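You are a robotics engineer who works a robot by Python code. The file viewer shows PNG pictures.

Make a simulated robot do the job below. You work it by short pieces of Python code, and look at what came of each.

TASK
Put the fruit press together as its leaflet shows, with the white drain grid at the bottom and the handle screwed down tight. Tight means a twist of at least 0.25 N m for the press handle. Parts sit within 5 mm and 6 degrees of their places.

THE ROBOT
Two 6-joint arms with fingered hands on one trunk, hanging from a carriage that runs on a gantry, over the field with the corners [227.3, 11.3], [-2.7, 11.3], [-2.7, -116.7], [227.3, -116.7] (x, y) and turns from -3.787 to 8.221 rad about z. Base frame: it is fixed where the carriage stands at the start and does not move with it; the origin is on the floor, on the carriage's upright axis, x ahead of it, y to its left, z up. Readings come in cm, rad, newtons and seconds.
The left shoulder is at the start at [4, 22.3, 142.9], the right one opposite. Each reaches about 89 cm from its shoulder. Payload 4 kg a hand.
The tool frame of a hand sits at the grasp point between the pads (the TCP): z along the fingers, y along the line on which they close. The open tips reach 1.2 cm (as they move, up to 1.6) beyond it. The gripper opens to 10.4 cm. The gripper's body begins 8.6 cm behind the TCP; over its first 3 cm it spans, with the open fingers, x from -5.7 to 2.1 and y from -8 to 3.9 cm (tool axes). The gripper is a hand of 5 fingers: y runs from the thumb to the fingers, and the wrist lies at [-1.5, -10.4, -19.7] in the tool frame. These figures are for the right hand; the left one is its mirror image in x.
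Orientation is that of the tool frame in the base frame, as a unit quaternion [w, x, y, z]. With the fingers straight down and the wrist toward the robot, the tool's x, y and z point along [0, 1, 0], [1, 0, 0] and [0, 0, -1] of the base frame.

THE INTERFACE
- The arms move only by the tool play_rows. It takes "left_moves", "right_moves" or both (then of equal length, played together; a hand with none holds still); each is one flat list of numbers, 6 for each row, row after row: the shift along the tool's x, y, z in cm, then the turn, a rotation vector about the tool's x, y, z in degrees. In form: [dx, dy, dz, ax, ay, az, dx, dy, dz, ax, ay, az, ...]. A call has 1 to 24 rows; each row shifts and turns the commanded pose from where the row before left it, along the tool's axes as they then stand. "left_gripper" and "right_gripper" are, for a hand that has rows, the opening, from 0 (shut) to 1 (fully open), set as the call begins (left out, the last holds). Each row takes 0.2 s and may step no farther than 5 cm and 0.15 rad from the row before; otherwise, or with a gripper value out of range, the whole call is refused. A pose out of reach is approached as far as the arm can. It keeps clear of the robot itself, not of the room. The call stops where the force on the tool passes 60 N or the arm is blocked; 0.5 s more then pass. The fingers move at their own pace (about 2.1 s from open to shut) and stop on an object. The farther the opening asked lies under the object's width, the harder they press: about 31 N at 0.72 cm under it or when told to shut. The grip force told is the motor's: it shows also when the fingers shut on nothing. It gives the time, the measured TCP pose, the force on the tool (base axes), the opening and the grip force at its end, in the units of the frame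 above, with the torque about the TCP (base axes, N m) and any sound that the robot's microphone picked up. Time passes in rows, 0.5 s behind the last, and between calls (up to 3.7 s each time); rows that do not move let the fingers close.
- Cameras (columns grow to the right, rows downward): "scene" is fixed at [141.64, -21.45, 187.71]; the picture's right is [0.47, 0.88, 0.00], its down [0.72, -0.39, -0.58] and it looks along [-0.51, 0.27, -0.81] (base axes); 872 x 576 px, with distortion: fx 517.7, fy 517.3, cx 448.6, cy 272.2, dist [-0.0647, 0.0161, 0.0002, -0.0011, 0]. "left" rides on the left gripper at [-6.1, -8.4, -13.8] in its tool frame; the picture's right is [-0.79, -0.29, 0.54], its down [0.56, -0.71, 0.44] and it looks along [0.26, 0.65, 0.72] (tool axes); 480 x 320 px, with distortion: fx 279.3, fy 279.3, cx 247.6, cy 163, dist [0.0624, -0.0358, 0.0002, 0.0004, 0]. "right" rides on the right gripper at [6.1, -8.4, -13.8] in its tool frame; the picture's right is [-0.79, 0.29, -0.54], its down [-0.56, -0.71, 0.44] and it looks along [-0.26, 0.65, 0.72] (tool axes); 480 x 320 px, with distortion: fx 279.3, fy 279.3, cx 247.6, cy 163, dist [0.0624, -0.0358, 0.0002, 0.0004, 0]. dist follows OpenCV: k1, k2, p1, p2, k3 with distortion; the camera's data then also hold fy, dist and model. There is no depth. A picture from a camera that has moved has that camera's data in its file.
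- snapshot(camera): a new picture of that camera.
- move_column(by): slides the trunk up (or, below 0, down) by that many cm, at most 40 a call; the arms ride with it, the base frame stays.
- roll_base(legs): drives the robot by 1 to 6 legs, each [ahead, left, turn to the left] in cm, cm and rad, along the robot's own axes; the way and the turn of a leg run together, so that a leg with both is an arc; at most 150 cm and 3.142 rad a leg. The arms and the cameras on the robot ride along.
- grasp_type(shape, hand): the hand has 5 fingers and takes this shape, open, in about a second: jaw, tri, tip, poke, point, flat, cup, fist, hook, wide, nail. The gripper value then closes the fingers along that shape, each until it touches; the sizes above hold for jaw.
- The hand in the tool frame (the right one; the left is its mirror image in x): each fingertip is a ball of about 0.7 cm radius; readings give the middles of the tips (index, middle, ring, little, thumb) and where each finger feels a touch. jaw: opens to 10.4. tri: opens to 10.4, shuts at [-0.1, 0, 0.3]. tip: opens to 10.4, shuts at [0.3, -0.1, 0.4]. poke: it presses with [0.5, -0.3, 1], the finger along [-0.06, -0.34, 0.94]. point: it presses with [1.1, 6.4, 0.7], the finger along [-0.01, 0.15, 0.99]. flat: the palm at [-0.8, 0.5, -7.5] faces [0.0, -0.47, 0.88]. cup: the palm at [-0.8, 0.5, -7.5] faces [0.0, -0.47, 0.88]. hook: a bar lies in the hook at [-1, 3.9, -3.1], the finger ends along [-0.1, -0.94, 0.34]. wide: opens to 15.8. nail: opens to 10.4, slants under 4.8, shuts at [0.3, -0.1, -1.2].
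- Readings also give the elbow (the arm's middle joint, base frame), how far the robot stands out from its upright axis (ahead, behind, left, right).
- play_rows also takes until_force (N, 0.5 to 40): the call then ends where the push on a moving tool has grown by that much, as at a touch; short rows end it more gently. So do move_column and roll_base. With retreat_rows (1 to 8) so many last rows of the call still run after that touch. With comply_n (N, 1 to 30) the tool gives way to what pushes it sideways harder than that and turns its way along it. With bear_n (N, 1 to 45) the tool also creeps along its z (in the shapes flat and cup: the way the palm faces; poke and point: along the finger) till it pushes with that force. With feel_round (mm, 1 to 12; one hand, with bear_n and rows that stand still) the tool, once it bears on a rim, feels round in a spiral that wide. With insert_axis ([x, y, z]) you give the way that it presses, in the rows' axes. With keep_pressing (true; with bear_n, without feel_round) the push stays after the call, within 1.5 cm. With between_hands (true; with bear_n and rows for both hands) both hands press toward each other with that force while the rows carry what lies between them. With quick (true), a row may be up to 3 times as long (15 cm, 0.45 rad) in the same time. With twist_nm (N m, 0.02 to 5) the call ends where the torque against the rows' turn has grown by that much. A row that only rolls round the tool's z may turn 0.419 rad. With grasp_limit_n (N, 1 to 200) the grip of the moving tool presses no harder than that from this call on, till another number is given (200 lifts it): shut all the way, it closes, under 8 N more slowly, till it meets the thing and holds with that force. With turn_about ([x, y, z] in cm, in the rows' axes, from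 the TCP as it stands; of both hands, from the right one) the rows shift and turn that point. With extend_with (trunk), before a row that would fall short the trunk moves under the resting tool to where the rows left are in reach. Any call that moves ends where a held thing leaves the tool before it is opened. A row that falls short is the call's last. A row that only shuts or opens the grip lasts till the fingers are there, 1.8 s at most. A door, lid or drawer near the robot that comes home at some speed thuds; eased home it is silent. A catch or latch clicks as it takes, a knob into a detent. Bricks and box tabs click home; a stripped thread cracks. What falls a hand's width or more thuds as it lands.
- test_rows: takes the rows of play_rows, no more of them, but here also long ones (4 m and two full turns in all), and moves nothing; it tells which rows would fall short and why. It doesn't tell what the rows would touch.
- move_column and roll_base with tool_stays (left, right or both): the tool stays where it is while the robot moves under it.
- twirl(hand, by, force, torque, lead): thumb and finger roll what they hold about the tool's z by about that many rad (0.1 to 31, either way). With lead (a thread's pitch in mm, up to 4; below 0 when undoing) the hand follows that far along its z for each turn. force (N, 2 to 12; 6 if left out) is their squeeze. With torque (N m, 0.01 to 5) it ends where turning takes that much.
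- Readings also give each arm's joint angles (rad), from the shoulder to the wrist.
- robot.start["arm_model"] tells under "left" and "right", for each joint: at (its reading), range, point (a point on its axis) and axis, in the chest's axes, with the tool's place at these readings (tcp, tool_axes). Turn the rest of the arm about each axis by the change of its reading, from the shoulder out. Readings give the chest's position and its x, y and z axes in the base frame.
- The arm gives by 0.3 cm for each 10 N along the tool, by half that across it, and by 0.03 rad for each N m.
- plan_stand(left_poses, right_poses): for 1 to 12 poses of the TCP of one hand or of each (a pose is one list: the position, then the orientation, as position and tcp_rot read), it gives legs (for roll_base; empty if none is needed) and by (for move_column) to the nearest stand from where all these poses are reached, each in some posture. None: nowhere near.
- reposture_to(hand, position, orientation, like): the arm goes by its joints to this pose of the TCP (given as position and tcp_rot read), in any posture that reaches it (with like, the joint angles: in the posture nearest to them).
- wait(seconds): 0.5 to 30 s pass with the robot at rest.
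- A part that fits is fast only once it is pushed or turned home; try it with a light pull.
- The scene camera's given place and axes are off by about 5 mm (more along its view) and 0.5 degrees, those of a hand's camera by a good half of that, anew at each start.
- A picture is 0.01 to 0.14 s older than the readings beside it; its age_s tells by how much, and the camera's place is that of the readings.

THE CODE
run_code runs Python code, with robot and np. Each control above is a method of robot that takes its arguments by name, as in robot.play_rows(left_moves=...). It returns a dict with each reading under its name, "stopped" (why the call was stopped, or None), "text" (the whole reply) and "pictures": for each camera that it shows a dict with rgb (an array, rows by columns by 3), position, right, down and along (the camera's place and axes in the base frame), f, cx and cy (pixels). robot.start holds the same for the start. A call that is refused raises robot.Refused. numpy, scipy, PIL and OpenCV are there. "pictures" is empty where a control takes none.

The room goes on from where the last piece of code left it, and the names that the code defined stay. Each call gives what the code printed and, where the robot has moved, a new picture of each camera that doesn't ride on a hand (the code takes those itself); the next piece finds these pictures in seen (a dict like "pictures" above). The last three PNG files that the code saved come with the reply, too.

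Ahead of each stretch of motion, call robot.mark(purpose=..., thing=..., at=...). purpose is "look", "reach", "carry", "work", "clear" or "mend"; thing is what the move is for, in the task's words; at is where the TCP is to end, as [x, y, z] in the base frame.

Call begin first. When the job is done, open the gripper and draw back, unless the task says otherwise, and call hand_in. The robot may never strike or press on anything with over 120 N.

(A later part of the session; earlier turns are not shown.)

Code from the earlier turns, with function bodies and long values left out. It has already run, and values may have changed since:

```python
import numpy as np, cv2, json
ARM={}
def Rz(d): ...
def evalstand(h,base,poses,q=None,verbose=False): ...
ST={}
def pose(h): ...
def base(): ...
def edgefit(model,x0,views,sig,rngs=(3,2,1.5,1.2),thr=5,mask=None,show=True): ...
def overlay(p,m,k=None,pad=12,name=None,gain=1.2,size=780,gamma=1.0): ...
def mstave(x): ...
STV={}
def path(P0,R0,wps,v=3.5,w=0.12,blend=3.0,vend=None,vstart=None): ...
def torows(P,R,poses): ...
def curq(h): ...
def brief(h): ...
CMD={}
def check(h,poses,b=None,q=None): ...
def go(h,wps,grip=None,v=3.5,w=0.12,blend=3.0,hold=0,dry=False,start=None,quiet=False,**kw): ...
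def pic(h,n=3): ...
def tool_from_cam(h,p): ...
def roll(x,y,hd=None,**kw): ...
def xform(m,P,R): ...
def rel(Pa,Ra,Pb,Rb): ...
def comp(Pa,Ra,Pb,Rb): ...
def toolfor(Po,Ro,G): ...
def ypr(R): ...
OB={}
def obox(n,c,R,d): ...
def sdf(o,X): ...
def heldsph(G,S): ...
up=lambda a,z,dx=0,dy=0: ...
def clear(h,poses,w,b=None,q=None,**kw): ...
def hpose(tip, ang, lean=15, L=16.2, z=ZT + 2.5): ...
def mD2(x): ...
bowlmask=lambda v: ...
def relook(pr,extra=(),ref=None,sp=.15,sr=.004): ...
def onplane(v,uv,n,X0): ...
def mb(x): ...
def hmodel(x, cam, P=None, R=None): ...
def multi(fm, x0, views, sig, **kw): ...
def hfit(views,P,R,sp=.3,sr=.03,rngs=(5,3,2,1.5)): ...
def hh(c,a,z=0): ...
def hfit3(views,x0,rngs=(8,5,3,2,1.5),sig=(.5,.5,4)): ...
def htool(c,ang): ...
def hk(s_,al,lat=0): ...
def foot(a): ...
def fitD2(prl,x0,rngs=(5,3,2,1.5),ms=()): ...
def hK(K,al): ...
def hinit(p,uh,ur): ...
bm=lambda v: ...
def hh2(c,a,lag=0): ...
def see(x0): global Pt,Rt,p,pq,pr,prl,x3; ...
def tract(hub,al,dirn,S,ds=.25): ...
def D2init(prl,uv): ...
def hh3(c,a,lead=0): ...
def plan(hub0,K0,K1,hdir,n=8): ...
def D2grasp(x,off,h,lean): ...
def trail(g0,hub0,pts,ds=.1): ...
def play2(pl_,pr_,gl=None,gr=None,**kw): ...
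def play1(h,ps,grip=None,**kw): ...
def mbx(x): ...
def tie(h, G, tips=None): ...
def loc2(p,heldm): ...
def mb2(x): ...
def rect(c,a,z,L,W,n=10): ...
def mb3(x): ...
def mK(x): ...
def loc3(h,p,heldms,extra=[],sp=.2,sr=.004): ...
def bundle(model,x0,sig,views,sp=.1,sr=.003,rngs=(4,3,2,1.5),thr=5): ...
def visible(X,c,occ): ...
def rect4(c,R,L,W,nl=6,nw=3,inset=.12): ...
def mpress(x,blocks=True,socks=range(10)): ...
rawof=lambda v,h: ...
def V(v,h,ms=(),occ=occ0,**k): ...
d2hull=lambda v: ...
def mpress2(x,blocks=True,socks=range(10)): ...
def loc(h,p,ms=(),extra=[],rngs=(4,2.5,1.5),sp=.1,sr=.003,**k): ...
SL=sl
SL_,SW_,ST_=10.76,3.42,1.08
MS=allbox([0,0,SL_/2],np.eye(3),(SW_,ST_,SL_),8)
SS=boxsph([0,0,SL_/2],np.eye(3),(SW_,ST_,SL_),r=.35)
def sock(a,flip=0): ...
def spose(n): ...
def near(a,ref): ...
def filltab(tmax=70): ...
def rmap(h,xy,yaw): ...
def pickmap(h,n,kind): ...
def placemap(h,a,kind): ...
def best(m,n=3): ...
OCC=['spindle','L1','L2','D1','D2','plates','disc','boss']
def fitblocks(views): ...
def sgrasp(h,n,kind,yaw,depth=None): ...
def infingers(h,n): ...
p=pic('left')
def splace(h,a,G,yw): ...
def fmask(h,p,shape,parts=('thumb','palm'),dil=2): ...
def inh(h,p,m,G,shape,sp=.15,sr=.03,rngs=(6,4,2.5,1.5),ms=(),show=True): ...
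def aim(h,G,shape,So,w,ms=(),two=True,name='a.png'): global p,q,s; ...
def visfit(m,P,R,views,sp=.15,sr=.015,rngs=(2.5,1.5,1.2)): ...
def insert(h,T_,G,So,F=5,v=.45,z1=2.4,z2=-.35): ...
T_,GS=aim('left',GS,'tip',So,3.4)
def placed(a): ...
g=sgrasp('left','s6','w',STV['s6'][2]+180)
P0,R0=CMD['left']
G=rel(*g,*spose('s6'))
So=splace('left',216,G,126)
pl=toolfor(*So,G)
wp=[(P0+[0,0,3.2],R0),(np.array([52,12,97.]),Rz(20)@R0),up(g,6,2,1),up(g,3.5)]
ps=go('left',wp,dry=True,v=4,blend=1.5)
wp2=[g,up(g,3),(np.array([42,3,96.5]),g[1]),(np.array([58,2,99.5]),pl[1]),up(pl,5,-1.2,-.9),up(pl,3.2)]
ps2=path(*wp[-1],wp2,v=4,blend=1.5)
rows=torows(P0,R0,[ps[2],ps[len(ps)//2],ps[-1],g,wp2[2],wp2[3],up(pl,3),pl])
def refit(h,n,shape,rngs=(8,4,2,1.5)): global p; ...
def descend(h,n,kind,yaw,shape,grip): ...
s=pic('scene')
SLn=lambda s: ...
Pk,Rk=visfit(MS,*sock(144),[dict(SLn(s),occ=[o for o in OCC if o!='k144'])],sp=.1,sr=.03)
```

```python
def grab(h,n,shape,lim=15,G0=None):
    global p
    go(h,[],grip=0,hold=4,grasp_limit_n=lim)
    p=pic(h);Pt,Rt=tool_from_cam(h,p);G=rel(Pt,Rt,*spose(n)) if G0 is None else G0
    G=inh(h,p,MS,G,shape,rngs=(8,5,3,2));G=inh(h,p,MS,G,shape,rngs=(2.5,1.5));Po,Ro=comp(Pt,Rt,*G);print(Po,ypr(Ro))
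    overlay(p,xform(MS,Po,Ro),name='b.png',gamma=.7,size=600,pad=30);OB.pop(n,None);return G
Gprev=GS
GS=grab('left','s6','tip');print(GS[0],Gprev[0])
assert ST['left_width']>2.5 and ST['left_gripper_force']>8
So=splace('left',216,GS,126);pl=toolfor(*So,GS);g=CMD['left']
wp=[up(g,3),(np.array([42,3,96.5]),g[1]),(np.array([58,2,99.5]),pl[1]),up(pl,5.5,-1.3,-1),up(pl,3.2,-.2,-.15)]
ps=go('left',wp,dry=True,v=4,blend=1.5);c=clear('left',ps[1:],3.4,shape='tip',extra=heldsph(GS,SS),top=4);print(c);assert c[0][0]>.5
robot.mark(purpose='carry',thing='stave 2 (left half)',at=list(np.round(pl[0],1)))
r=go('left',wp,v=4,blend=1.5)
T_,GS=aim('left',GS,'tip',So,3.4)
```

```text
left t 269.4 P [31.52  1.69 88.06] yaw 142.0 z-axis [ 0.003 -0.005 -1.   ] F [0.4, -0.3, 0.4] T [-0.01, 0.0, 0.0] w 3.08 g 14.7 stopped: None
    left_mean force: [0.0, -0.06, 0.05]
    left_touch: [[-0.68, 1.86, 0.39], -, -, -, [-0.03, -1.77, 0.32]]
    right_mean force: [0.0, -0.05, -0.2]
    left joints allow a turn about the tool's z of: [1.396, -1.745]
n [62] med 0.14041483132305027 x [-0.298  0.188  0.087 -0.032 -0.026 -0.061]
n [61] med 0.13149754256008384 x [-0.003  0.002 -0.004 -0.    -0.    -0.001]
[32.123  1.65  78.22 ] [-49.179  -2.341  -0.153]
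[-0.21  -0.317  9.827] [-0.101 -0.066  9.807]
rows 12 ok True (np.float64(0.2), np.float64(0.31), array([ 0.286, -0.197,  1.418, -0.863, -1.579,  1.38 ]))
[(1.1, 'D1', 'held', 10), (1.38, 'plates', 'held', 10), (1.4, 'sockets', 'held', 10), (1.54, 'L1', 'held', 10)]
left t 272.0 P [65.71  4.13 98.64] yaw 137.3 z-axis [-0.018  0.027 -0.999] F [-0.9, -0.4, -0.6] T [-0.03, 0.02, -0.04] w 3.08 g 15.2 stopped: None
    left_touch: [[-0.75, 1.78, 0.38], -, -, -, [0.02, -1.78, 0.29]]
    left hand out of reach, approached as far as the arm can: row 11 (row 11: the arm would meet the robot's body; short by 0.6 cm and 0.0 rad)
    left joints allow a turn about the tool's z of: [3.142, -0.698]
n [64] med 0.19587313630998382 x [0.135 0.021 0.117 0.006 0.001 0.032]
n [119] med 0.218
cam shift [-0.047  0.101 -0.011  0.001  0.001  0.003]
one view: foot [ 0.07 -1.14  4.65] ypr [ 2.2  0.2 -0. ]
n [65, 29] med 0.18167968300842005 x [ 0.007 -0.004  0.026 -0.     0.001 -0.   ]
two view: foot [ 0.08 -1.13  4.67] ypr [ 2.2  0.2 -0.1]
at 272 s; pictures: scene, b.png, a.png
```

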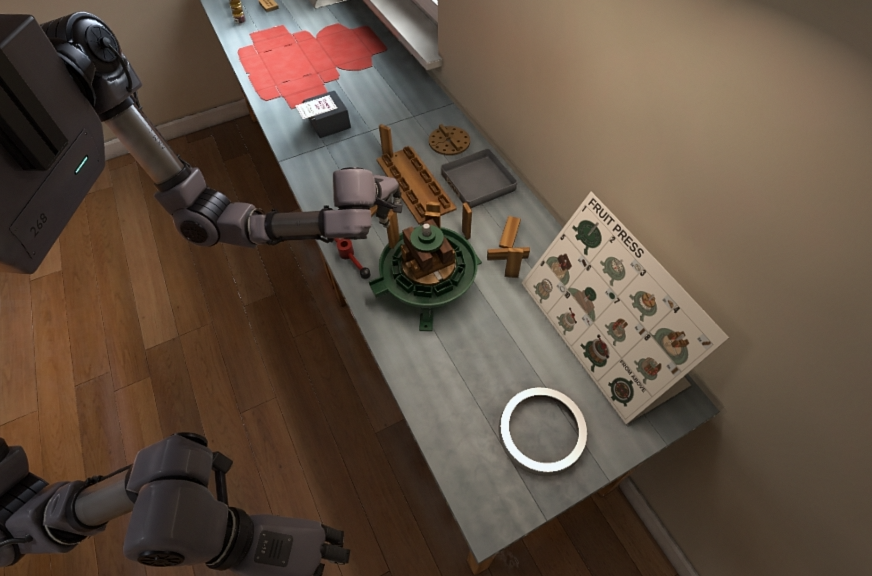

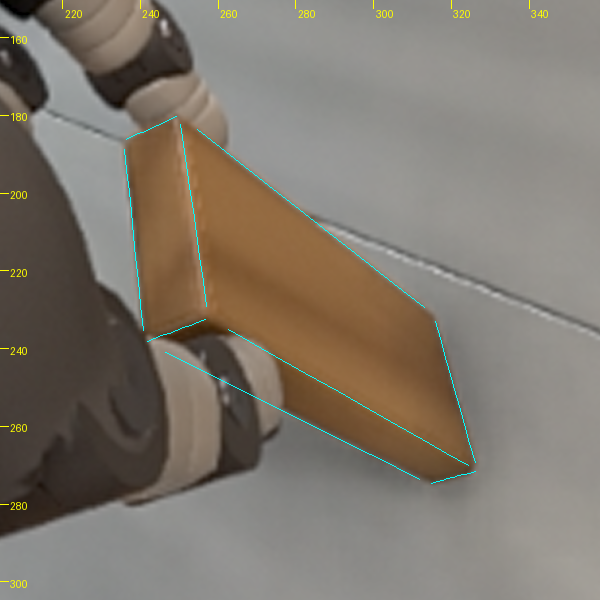

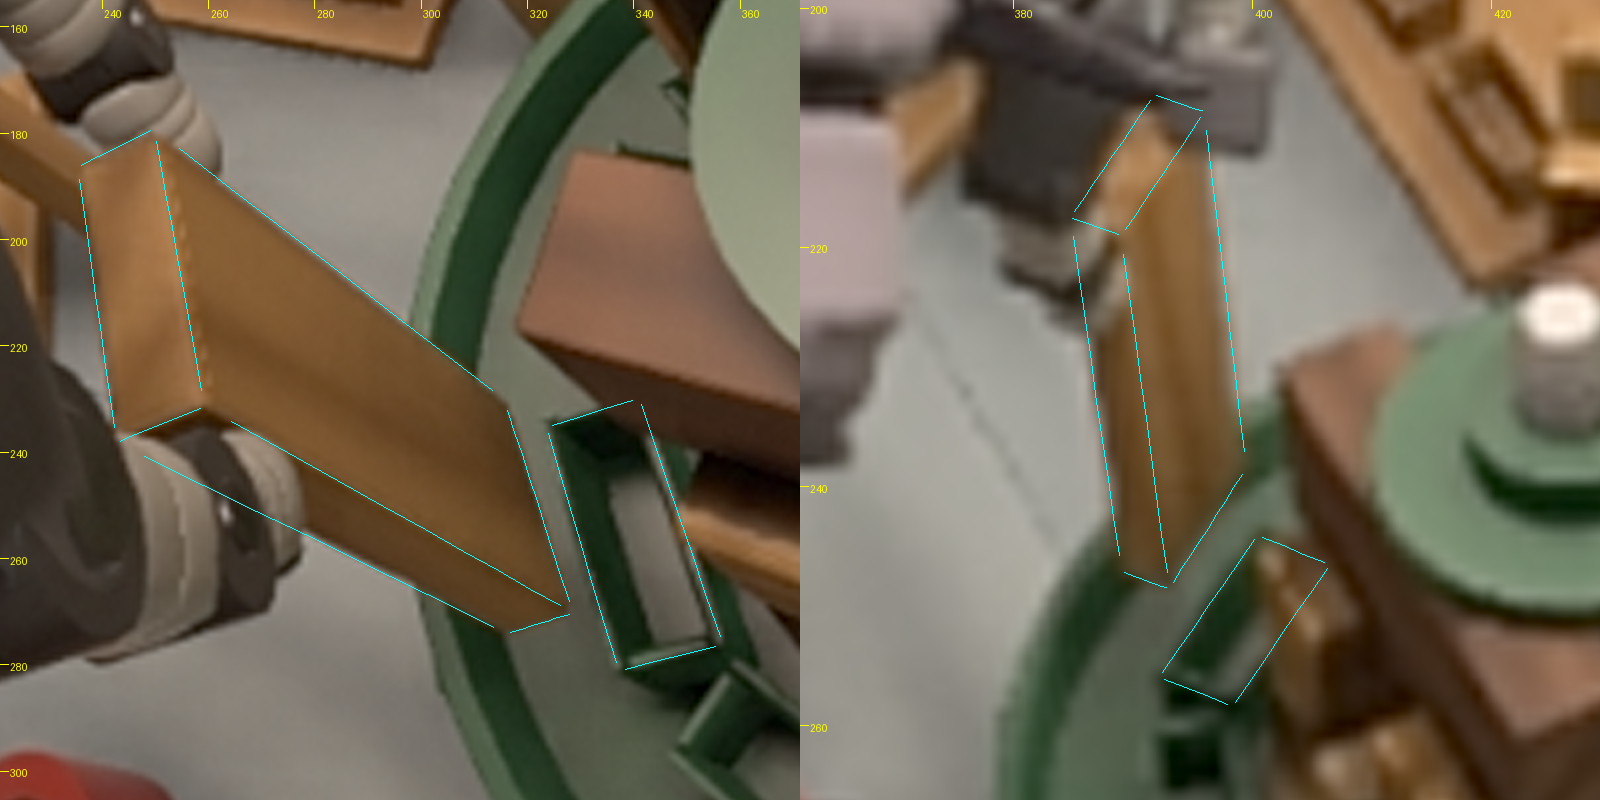

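```python
import inspect
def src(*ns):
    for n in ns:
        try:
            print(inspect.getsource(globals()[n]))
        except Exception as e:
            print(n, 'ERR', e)
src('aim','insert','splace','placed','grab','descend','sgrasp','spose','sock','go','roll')
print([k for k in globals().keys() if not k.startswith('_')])
```

```text
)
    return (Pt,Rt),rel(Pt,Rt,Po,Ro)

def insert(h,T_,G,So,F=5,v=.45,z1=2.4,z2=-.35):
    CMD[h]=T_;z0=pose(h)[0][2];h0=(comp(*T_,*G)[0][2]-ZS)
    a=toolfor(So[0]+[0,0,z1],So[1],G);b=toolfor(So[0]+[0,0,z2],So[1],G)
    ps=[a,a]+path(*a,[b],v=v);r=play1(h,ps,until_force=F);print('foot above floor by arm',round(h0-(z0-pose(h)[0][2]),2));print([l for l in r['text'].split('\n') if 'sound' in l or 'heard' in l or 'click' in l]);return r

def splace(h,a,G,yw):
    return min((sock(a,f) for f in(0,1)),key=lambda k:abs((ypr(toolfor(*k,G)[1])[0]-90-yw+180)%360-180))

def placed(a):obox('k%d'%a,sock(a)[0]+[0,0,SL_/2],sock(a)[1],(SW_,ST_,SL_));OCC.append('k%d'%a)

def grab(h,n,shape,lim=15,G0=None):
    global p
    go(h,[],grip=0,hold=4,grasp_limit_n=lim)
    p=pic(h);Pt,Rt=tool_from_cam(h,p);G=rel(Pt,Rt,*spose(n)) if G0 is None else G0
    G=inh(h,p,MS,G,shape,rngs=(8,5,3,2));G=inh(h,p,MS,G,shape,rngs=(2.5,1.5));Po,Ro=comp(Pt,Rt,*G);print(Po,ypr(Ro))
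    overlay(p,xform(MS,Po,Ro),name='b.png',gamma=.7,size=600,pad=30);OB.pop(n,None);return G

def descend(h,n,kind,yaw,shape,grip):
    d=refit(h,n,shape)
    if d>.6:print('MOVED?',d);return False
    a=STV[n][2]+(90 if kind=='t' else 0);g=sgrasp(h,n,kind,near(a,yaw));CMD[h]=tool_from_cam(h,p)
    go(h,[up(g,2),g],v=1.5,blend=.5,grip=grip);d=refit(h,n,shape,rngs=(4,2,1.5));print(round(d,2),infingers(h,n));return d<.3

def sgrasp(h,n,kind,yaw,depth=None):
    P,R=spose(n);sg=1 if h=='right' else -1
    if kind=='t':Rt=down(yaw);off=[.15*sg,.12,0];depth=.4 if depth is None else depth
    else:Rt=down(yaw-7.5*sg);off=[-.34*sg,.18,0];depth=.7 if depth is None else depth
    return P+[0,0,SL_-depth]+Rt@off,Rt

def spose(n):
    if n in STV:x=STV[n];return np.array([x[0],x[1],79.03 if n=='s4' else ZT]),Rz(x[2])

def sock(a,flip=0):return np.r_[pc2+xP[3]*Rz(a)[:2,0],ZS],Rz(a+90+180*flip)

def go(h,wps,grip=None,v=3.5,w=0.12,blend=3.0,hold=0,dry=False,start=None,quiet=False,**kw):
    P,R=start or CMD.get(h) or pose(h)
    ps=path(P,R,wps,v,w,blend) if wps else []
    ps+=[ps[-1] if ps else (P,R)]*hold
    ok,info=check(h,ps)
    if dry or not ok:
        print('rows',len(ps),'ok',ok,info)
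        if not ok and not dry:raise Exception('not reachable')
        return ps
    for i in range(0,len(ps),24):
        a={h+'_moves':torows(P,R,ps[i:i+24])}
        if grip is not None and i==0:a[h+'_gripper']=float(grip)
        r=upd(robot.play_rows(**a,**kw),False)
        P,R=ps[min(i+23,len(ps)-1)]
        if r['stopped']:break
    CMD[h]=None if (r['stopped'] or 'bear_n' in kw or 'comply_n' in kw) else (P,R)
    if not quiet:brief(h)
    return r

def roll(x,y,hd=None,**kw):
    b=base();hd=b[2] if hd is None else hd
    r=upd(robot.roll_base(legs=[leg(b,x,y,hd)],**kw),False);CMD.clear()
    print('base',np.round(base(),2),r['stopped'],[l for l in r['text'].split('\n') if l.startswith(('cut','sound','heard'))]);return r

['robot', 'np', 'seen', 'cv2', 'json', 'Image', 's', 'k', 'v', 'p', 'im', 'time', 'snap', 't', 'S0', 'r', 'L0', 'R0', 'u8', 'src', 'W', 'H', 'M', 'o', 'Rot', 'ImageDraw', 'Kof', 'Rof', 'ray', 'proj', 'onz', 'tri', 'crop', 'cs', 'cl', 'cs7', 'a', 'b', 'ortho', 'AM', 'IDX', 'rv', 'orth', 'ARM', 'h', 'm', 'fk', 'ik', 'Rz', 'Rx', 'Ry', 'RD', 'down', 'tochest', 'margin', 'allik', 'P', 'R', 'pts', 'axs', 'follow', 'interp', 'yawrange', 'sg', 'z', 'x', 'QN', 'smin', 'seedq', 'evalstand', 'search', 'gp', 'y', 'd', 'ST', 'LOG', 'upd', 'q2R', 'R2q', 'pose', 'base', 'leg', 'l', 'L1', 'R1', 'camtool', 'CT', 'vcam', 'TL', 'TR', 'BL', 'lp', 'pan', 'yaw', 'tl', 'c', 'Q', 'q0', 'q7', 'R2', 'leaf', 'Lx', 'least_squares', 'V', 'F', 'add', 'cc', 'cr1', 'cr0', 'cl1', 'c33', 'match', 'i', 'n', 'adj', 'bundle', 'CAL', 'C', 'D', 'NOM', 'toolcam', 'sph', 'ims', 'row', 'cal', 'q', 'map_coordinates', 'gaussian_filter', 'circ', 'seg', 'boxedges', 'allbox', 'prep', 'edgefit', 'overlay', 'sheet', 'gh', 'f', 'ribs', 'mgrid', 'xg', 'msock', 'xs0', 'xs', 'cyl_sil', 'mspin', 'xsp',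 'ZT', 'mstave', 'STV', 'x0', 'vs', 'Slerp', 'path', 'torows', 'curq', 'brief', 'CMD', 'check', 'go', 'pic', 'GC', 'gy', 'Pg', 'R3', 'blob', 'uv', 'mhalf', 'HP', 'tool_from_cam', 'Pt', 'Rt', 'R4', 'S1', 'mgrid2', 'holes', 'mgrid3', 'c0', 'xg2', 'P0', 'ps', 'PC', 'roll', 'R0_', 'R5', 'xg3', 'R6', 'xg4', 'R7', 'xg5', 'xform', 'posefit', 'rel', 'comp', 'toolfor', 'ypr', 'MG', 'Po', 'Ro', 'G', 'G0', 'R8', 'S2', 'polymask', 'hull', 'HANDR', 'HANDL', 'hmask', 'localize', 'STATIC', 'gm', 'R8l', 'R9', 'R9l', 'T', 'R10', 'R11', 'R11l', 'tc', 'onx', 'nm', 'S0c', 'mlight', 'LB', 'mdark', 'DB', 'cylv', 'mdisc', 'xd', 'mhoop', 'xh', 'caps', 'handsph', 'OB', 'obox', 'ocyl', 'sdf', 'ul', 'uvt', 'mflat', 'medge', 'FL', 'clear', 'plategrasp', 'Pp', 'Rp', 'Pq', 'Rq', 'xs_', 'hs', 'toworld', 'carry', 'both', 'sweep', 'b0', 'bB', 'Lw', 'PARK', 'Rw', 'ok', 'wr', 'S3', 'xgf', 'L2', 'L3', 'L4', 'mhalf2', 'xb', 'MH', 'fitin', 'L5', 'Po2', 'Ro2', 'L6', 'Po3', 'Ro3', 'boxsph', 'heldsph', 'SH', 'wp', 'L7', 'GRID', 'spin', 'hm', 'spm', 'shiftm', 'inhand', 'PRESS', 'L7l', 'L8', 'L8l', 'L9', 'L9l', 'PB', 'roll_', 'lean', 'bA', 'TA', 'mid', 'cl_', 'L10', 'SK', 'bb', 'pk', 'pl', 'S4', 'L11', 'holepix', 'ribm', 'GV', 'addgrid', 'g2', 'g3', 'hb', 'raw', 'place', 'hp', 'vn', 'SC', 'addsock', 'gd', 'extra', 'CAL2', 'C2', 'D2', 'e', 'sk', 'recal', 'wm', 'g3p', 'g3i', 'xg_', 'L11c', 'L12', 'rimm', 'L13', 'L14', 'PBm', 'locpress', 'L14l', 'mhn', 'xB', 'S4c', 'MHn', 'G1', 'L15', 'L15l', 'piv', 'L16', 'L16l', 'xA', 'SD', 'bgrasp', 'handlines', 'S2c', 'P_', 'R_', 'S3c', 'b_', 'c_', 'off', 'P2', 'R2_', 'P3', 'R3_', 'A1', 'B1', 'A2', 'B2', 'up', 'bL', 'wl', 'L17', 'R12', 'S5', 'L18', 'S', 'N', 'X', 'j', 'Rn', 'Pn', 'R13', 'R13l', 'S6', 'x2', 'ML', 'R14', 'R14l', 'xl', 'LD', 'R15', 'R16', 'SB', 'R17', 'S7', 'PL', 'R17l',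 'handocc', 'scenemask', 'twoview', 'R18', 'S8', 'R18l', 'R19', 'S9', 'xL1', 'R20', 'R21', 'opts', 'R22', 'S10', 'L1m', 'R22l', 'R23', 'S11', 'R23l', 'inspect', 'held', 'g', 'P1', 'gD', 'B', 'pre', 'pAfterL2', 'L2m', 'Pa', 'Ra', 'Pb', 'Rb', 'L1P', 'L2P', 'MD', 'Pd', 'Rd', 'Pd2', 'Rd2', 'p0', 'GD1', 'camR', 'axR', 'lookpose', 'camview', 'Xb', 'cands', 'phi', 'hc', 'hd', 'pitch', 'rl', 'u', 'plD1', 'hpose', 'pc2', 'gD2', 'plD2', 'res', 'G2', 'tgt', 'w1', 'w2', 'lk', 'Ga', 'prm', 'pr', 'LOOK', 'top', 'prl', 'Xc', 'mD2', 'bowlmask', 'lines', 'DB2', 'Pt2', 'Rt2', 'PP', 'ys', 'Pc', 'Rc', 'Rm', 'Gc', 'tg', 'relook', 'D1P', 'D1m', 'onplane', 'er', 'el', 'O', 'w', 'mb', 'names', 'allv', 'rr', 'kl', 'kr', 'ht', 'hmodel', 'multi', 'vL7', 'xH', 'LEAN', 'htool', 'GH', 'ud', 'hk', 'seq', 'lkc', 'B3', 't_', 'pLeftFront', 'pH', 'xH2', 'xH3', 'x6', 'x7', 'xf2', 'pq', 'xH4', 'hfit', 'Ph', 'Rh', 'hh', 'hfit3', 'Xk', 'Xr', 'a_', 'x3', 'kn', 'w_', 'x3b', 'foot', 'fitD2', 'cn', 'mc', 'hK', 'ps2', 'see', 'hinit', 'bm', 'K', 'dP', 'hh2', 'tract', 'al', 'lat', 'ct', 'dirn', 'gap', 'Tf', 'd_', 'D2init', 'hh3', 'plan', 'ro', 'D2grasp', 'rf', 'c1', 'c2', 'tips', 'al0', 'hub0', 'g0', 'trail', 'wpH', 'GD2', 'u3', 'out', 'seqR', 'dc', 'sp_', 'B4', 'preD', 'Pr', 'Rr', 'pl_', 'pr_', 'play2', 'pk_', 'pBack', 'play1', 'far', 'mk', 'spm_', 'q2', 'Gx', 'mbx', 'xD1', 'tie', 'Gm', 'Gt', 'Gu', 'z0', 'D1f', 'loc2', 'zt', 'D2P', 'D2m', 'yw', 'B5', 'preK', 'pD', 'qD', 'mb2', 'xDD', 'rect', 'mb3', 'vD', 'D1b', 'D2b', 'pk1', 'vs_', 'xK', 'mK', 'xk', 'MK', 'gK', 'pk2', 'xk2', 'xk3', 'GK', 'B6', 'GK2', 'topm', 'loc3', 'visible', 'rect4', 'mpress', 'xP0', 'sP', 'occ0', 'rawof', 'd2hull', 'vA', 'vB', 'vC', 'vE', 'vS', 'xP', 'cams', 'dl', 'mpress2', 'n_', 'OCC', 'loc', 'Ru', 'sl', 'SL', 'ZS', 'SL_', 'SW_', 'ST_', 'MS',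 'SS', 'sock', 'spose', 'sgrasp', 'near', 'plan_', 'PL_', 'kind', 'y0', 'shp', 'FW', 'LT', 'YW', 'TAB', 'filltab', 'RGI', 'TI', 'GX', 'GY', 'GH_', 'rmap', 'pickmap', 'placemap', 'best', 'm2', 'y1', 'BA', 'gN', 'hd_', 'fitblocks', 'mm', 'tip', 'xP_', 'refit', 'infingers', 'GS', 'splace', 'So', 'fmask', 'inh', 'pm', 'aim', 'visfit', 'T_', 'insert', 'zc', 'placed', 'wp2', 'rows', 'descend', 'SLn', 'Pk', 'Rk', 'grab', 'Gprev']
at 272 s; pictures: none, as the robot has not moved
```

```python
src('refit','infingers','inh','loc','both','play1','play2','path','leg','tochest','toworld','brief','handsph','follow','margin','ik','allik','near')
print(list(OB.keys()));brief('left');brief('right');print(base())
```

```text
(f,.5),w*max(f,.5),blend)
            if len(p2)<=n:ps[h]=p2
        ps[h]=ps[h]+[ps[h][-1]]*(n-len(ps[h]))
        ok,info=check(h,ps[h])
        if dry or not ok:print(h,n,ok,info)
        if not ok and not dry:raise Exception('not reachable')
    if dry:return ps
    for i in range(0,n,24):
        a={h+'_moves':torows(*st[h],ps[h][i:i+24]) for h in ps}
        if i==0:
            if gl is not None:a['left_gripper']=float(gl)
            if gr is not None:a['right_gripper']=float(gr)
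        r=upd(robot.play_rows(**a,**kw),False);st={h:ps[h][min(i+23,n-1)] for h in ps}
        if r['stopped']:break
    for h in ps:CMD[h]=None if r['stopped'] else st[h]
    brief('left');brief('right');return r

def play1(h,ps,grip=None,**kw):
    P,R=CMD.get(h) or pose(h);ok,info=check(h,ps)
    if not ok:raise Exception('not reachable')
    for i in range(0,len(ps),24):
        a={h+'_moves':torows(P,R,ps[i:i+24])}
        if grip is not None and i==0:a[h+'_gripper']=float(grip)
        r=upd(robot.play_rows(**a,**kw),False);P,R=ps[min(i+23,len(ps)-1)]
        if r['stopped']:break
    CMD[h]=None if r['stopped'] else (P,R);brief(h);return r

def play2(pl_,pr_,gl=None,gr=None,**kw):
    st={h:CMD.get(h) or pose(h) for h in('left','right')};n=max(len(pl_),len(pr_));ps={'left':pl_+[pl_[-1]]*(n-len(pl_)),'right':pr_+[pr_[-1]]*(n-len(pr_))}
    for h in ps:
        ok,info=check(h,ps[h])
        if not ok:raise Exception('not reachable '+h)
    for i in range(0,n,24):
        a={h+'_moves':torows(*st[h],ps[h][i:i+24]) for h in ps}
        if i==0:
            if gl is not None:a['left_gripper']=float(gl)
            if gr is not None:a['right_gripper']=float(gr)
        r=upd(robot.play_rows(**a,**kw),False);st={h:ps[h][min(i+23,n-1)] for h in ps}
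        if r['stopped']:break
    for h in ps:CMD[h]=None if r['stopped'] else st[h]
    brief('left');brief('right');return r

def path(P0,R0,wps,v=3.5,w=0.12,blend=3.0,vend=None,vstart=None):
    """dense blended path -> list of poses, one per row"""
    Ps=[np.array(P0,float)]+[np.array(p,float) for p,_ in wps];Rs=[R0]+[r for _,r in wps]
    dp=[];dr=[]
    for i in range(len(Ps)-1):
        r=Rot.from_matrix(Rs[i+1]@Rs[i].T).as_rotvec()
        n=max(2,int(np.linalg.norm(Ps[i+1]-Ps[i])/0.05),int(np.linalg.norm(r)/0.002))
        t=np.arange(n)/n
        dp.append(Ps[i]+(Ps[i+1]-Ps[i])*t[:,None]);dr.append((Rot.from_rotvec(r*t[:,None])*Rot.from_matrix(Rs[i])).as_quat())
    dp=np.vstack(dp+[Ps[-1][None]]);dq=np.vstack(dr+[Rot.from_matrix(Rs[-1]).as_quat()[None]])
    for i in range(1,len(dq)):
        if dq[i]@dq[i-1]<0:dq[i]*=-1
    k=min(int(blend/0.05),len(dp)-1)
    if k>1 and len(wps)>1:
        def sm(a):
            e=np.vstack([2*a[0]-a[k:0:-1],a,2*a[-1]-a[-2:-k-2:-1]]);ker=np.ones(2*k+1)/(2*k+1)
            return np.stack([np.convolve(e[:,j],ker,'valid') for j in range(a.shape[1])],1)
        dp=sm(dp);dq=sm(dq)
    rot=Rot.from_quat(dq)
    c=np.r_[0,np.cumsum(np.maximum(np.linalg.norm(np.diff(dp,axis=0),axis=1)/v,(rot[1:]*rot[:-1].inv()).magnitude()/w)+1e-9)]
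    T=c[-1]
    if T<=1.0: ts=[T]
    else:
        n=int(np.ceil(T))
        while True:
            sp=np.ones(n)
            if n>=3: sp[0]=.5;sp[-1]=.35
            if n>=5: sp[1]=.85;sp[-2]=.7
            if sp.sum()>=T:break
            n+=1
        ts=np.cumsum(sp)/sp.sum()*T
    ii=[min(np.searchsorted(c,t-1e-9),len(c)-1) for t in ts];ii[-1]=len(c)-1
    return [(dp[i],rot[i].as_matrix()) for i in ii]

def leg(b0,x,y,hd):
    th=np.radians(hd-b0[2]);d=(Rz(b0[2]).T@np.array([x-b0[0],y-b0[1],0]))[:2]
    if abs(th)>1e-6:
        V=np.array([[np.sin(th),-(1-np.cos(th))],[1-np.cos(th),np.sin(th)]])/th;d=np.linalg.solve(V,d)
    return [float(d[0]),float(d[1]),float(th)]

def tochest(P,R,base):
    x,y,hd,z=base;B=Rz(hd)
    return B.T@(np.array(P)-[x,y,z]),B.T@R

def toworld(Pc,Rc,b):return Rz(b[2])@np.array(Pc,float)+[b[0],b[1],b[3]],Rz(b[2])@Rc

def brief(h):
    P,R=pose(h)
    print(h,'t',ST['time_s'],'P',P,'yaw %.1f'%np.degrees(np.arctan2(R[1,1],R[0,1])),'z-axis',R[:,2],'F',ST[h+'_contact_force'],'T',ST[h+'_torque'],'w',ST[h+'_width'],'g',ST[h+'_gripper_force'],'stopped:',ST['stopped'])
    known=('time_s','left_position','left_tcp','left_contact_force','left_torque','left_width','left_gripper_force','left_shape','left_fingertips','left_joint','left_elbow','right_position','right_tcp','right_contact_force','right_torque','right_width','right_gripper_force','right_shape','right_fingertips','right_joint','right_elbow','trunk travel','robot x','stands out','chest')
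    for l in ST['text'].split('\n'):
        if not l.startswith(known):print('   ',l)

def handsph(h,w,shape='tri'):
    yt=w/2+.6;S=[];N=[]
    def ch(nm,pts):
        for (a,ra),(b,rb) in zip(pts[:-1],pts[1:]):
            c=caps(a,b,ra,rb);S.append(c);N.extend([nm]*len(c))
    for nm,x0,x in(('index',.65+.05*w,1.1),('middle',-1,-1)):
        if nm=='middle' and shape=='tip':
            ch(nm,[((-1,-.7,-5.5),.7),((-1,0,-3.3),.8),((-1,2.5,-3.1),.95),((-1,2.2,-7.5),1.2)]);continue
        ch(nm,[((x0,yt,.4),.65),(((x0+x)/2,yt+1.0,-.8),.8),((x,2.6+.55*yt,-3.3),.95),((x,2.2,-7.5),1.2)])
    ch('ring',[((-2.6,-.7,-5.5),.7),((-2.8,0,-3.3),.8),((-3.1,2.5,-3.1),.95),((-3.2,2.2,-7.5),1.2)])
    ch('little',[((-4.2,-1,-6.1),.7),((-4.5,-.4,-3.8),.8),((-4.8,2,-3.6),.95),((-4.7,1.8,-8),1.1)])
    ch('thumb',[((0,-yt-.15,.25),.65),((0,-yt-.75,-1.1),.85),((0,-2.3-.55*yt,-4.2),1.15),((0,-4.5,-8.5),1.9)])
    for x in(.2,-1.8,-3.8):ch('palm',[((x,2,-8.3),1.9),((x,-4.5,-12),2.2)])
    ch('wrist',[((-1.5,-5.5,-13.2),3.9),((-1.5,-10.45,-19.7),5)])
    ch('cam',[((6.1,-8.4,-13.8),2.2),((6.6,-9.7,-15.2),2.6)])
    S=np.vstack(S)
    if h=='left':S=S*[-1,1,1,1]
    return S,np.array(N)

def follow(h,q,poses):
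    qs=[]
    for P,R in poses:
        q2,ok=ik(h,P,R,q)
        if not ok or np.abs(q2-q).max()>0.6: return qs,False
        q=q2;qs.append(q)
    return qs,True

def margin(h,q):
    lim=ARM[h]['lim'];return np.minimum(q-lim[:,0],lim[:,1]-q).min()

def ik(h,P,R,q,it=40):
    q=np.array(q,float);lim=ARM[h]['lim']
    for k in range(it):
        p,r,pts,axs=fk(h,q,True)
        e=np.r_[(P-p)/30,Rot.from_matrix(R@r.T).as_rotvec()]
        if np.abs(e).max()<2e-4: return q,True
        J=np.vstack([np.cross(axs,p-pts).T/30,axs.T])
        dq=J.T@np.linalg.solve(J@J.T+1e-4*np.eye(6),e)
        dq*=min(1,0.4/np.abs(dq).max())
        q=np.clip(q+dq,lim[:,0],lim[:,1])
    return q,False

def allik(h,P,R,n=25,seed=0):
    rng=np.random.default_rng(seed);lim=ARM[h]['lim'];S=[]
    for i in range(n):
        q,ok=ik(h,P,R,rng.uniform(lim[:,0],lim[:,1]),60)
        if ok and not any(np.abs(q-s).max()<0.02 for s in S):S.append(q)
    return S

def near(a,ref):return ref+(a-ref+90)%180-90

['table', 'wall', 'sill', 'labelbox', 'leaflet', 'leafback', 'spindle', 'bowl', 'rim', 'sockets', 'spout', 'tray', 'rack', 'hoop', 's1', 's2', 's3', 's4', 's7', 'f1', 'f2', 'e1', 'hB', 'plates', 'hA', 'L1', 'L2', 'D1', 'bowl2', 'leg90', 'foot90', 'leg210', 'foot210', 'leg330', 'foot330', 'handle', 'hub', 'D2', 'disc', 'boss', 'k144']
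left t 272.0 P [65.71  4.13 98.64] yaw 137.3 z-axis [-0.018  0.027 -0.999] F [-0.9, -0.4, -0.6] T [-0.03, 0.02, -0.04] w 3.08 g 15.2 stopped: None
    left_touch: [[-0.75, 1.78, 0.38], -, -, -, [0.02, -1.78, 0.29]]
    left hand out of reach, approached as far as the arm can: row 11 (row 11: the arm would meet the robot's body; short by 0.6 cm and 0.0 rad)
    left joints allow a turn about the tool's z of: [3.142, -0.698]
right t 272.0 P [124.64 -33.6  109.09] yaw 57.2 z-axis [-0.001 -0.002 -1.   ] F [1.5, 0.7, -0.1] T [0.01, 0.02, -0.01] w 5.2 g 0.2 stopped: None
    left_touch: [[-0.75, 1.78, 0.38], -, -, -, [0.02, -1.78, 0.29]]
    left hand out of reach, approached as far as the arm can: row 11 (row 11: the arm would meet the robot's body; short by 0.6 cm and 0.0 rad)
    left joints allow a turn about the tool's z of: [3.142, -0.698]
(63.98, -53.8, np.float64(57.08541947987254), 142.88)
at 272 s; pictures: none, as the robot has not moved
```

```python
print(curq('left'),ARM['left']['lim'].T)
print(ST['text'])
tgt=[toolfor(So[0]+[0,0,z],So[1],GS) for z in(4.6,2,-.3)]
print(tgt[0][0],ypr(tgt[0][1]))
g4=sgrasp('left','s4','t',120.3);print(g4[0])
G4=rel(*g4,*spose('s4'));S4_=splace('left',108,G4,108);p4=toolfor(*S4_,G4);print(p4[0],ypr(p4[1]))
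for B in[(64,-54,57),(70,-54,57),(70,-56,57),(64,-54,50),(68,-54,52),(66,-56,52),(72,-54,62),(74,-54,62),(70,-54,60)]:
    b=B+(142.9,)
    s1,Q=evalstand('left',b,tgt);s2,Q2=evalstand('left',b,[up(g4,8),g4,up(g4,18),up(p4,5),p4])
    print(B,round(s1,2),None if Q is None else Q[-1].round(2),round(s2,2),None if Q2 is None else [round(q[1],2) for q in Q2])
```

```text
[ 0.269 -0.195  1.489 -0.862 -1.618  1.337] [[-1.152 -0.401  0.035 -2.862 -2.007 -3.002]
 [ 2.967  2.566  2.513  2.862  2.007  3.002]]
time_s: 272.0
left_position: [65.71, 4.13, 98.64]
left_tcp_rot: [-0.003, -0.401, 0.916, 0.016]
left_contact_force: [-0.9, -0.4, -0.6]
left_torque: [-0.03, 0.02, -0.04]
left_width: 3.08
left_gripper_force: 15.2
left_shape: tip
left_fingertips: [[-0.67, 2.23, 0.5], [0.96, -0.2, -5.89], [2.71, -0.61, -6.7], [4.27, -0.72, -7.1], [-0.05, -2.29, 0.28]]
left_touch: [[-0.75, 1.78, 0.38], -, -, -, [0.02, -1.78, 0.29]]
left_joint angles: [0.269, -0.195, 0.0, 1.489, -0.862, -1.618, 1.337]
left_elbow: [59.59, -32.04, 111.29]
left hand out of reach, approached as far as the arm can: row 11 (row 11: the arm would meet the robot's body; short by 0.6 cm and 0.0 rad)
right_position: [124.64, -33.6, 109.09]
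right_tcp_rot: [0.0, 0.282, 0.959, -0.001]
right_contact_force: [1.5, 0.7, -0.1]
right_torque: [0.01, 0.02, -0.01]
right_width: 5.2
right_gripper_force: 0.2
right_shape: tri
right_fingertips: [[0.87, 3.29, 0.47], [-1.01, 3.26, 0.42], [-2.59, -0.73, -5.58], [-4.16, -0.96, -6.15], [-0.02, -3.36, 0.27]]
right_joint angles: [0.133, 0.586, 0.0, 2.032, 0.51, -1.454, 0.248]
right_elbow: [104.69, -67.4, 114.81]
left joints allow a turn about the tool's z of: [3.142, -0.698]
trunk travel left (down, up): [-68.3, 11.7]
robot x, y, heading: [64.27, -54.18, 0.991]
stands out: [56.7, 9.4, 34.7, 48.7]
chest position: [63.98, -53.8, 142.88]
chest axes: [[0.5434, 0.8395, -0.0001], [-0.8395, 0.5434, 0.0], [0.0, 0.0001, 1.0]]
[66.654  4.961 98.435] [-134.712    0.414  178.225]
[26.014 19.797 89.39 ]
[71.031 17.513 94.51 ] [-162.035    0.    -180.   ]
(64, -54, 57) 0.21 [ 0.27 -0.18  1.33 -0.84 -1.49  1.43] 0.27 [np.float64(0.89), np.float64(0.71), np.float64(1.23), np.float64(-0.04), np.float64(-0.03)]
(70, -54, 57) 0.32 [ 0.18 -0.07  1.47 -0.73 -1.5   1.37] -1 None
(70, -56, 57) 0.36 [ 0.23 -0.04  1.41 -0.7  -1.49  1.38] 0.3 [np.float64(0.92), np.float64(0.75), np.float64(1.23), np.float64(0.09), np.float64(0.08)]
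(64, -54, 50) 0.32 [ 0.19 -0.05  1.45 -0.73 -1.58  1.47] -1 None
(68, -54, 52) 0.33 [ 0.15 -0.02  1.51 -0.69 -1.56  1.43] -1 None
(66, -56, 52) 0.35 [ 0.23 -0.02  1.41 -0.69 -1.54  1.45] -1 None
(72, -54, 62) 0.27 [ 0.21 -0.12  1.43 -0.77 -1.45  1.32] 0.33 [np.float64(0.85), np.float64(0.7), np.float64(1.07), np.float64(0.0), np.float64(0.0)]
(74, -54, 62) 0.31 [ 0.18 -0.08  1.47 -0.73 -1.45  1.3 ] 0.18 [np.float64(0.87), np.float64(0.71), np.float64(1.1), np.float64(0.04), np.float64(0.04)]
(70, -54, 60) 0.27 [ 0.21 -0.12  1.42 -0.78 -1.47  1.35] 0.38 [np.float64(0.88), np.float64(0.72), np.float64(1.16), np.float64(0.01), np.float64(0.01)]
at 272 s; pictures: none, as the robot has not moved
```

```python
robot.mark(purpose='carry',thing='stave 2 (left half)',at=[66.7,5.0,98.5])
roll(70.3,-55,59.5,tool_stays='left');brief('left')
T_,GS=aim('left',GS,'tip',So,3.1)
```

```text
base [ 70.31 -55.14  59.52 142.86] None []
left t 274.3 P [65.71  4.16 98.55] yaw 137.1 z-axis [-0.018  0.027 -0.999] F [-0.1, -0.7, -0.7] T [-0.03, -0.03, -0.03] w 3.07 g 15.0 stopped: None
    left_touch: [[-0.72, 1.8, 0.27], -, -, -, [-0.04, -1.72, 0.33]]
n [65] med 0.1593901765429045 x [ 0.071  0.007  0.027  0.003 -0.001  0.02 ]
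n [125] med 0.207
cam shift [ 0.076  0.081 -0.075 -0.    -0.001  0.002]
one view: foot [ 0.11 -1.09  4.73] ypr [3.  0.2 0.3]
n [64, 29] med 0.18483160424307674 x [ 0.001  0.    -0.001  0.    -0.     0.   ]
two view: foot [ 0.11 -1.09  4.73] ypr [3.  0.2 0.3]
at 274 s; pictures: scene, a.png
```

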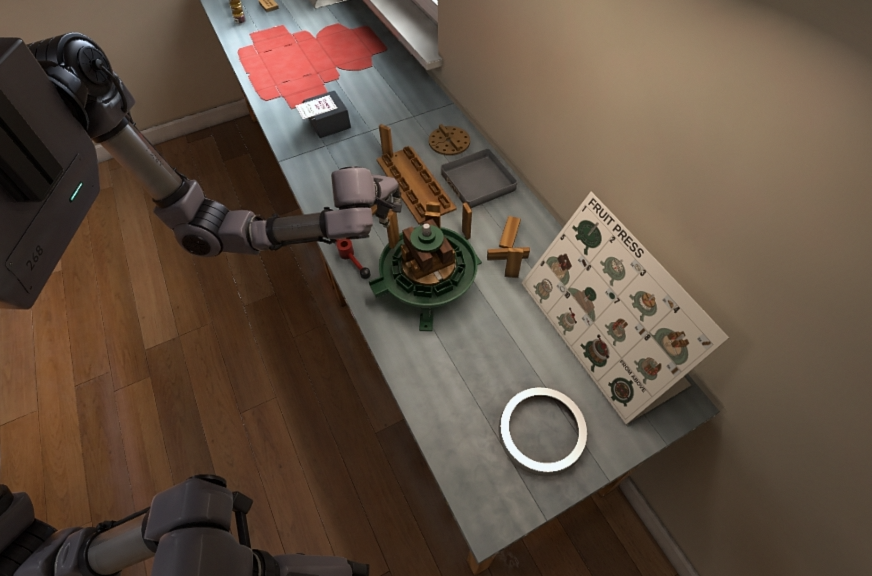

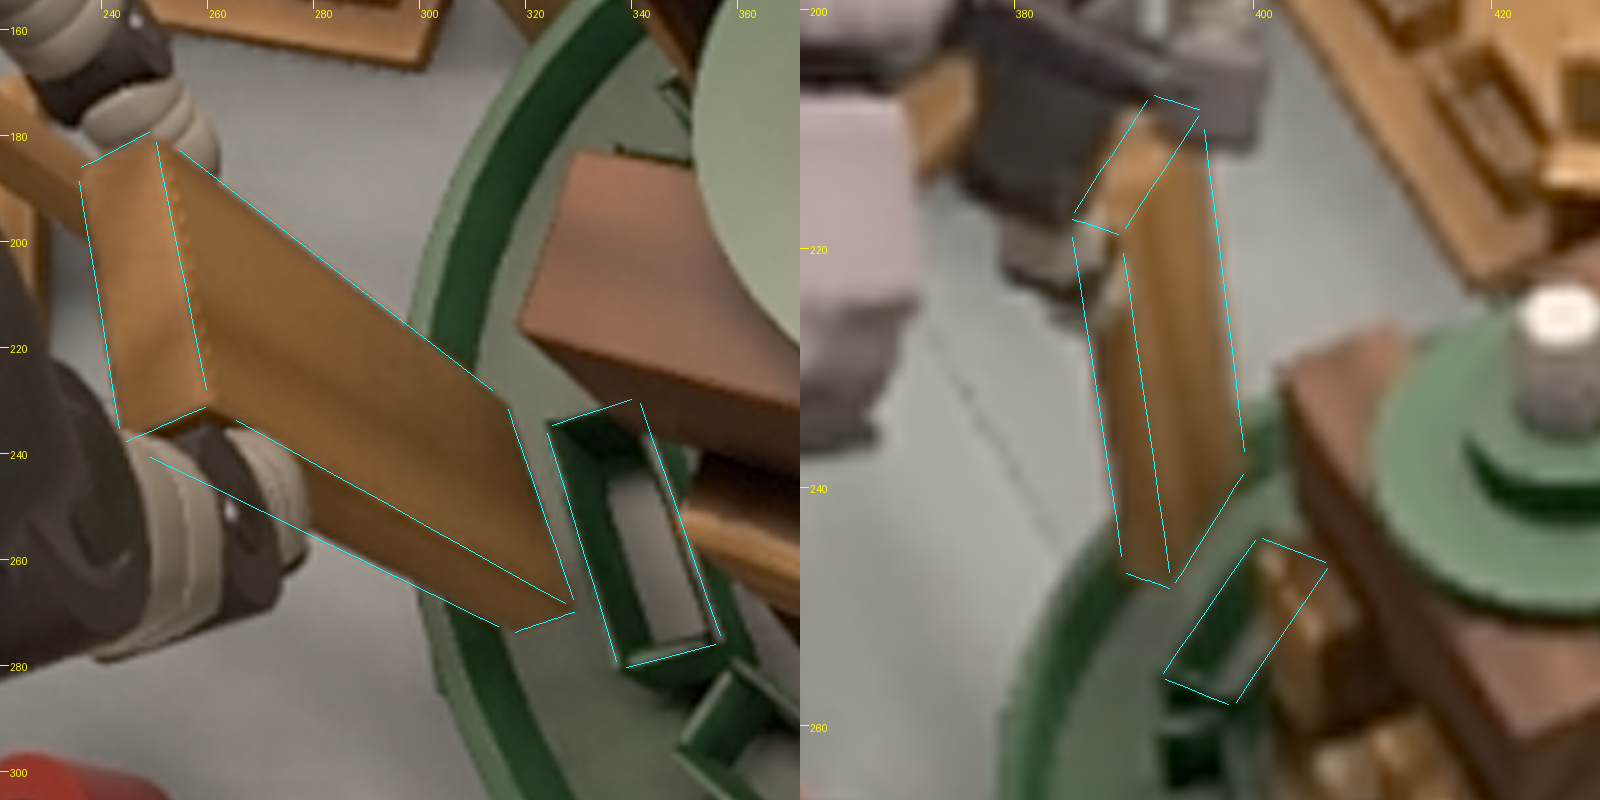

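```python
print(OB['D1'],OB['D2'],OB['L1'],OB['L2'],OB['plates'],OB['hA'],OB['hB'])
for a in(216,252,288,324,0,36,72,108,144,180):
    P,R=sock(a);X=np.array([[x,y,z] for x in np.linspace(-1.71,1.71,21) for y in(-.54,.54) for z in np.linspace(2,10.7,20)])@R.T+P
    print(a,{k:round(float(sdf(OB[k],X).min()),2) for k in('D1','D2','L1','L2','hA','hB','disc')})
print(robot.test_rows(left_moves=torows(*T_,[toolfor(So[0]+[0,0,z],So[1],GS) for z in(2.4,1,-.35)]))['text'])
```

```text
('box', array([73.22,  7.46, 92.61]), array([[ 1.   , -0.019,  0.   ],
       [ 0.019,  1.   ,  0.   ],
       [ 0.   ,  0.   ,  1.   ]]), array([5.17, 1.27, 2.16])) ('box', array([73.38, 12.64, 92.61]), array([[1., 0., 0.],
       [0., 1., 0.],
       [0., 0., 1.]]), array([5.17, 1.27, 2.16])) ('box', array([70.75,  9.95, 88.9 ]), array([[ 0., -1.,  0.],
       [ 1.,  0.,  0.],
       [ 0.,  0.,  1.]]), array([5.15 , 1.26 , 2.185])) ('box', array([75.92,  9.88, 88.9 ]), array([[ 0., -1.,  0.],
       [ 1.,  0.,  0.],
       [ 0.,  0.,  1.]]), array([5.15 , 1.26 , 2.185])) ('cyl', array([73.36,  9.85]), 6.55, 84, 86.65, None) ('box', array([73.4 , 13.97, 87.68]), array([[1., 0., 0.],
       [0., 1., 0.],
       [0., 0., 1.]]), array([0.715, 1.625, 1.025])) ('box', array([73.57,  5.88, 87.68]), array([[1., 0., 0.],
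       [0., 1., 0.],
       [0., 0., 1.]]), array([0.715, 1.625, 1.025]))
216 {'D1': 0.85, 'D2': 4.78, 'L1': 1.23, 'L2': 6.26, 'hA': 8.28, 'hB': 4.43, 'disc': 3.52}
252 {'D1': 2.7, 'D2': 7.96, 'L1': 1.39, 'L2': 3.07, 'hA': 9.49, 'hB': 1.85, 'disc': 3.52}
288 {'D1': 2.85, 'D2': 7.96, 'L1': 3.15, 'L2': 1.32, 'hA': 9.46, 'hB': 1.72, 'disc': 3.52}
324 {'D1': 1.15, 'D2': 4.77, 'L1': 6.31, 'L2': 1.24, 'hA': 8.22, 'hB': 4.01, 'disc': 3.52}
0 {'D1': 2.32, 'D2': 2.15, 'L1': 8.69, 'L2': 3.52, 'hA': 6.63, 'hB': 6.44, 'disc': 3.52}
36 {'D1': 4.41, 'D2': 0.76, 'L1': 6.3, 'L2': 1.23, 'hA': 4.17, 'hB': 8.01, 'disc': 3.52}
72 {'D1': 7.5, 'D2': 2.4, 'L1': 3.02, 'L2': 1.28, 'hA': 1.65, 'hB': 9.29, 'disc': 3.52}
108 {'D1': 7.65, 'D2': 2.4, 'L1': 1.21, 'L2': 3.04, 'hA': 1.68, 'hB': 9.42, 'disc': 3.52}
144 {'D1': 4.46, 'D2': 0.79, 'L1': 1.16, 'L2': 6.25, 'hA': 4.26, 'hB': 8.33, 'disc': 3.52}
180 {'D1': 2.0, 'D2': 2.19, 'L1': 3.47, 'L2': 8.64, 'hA': 6.71, 'hB': 6.86, 'disc': 3.52}
every row is in reach
left fingertips at the last pose, as now bent (base frame): [[65.5, 6.9, 93.2], [66.0, 3.9, 99.4], [65.0, 2.5, 100.1], [64.0, 1.2, 100.6], [68.0, 3.2, 93.1]]
at 274 s; pictures: scene
```

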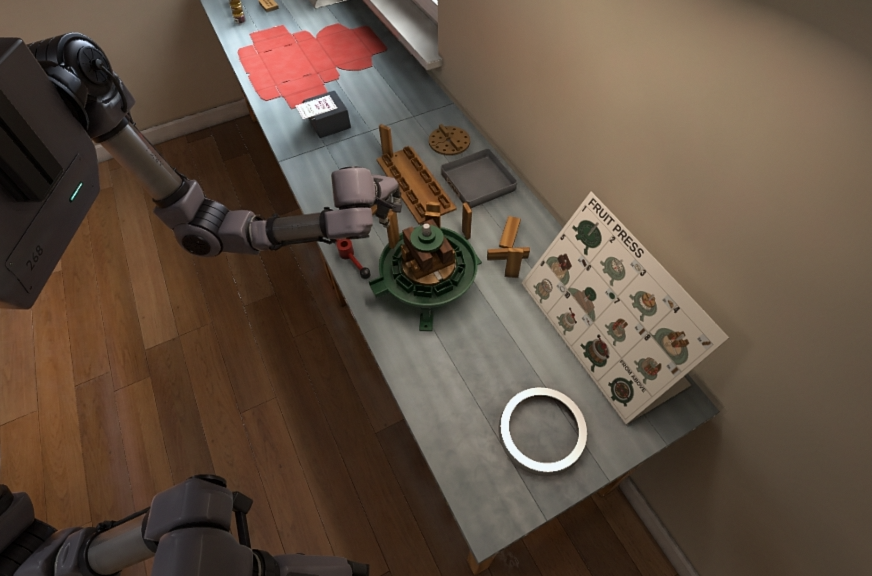

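```python
CMD['left']=T_
go('left',[toolfor(So[0]+[0,0,3.6],So[1],GS),toolfor(So[0]+[0,0,2.6],So[1],GS)],v=1.2,blend=.4)
T_,GS=aim('left',GS,'tip',So,3.1)
```

```text
left t 275.4 P [66.5   4.82 96.52] yaw 133.8 z-axis [-0.017  0.027 -0.999] F [0.0, 0.6, 0.2] T [0.0, -0.04, -0.01] w 3.07 g 15.4 stopped: None
    left_touch: [[-0.71, 1.82, 0.32], -, -, -, [-0.14, -1.8, 0.33]]
    left joints allow a turn about the tool's z of: [3.142, -0.873]
n [63] med 0.14971202050245466 x [ 0.015 -0.004  0.008 -0.001 -0.004  0.002]
n [97] med 0.232
cam shift [-0.081  0.036  0.019  0.001  0.     0.001]
one view: foot [0.08 0.08 2.59] ypr [-0.2 -0.1  0.4]
n [61, 19] med 0.17013335866261317 x [ 0.009  0.002  0.027  0.     0.001 -0.003]
two view: foot [0.08 0.09 2.62] ypr [-0.4 -0.   0.4]
at 275 s; pictures: scene, a.png
```

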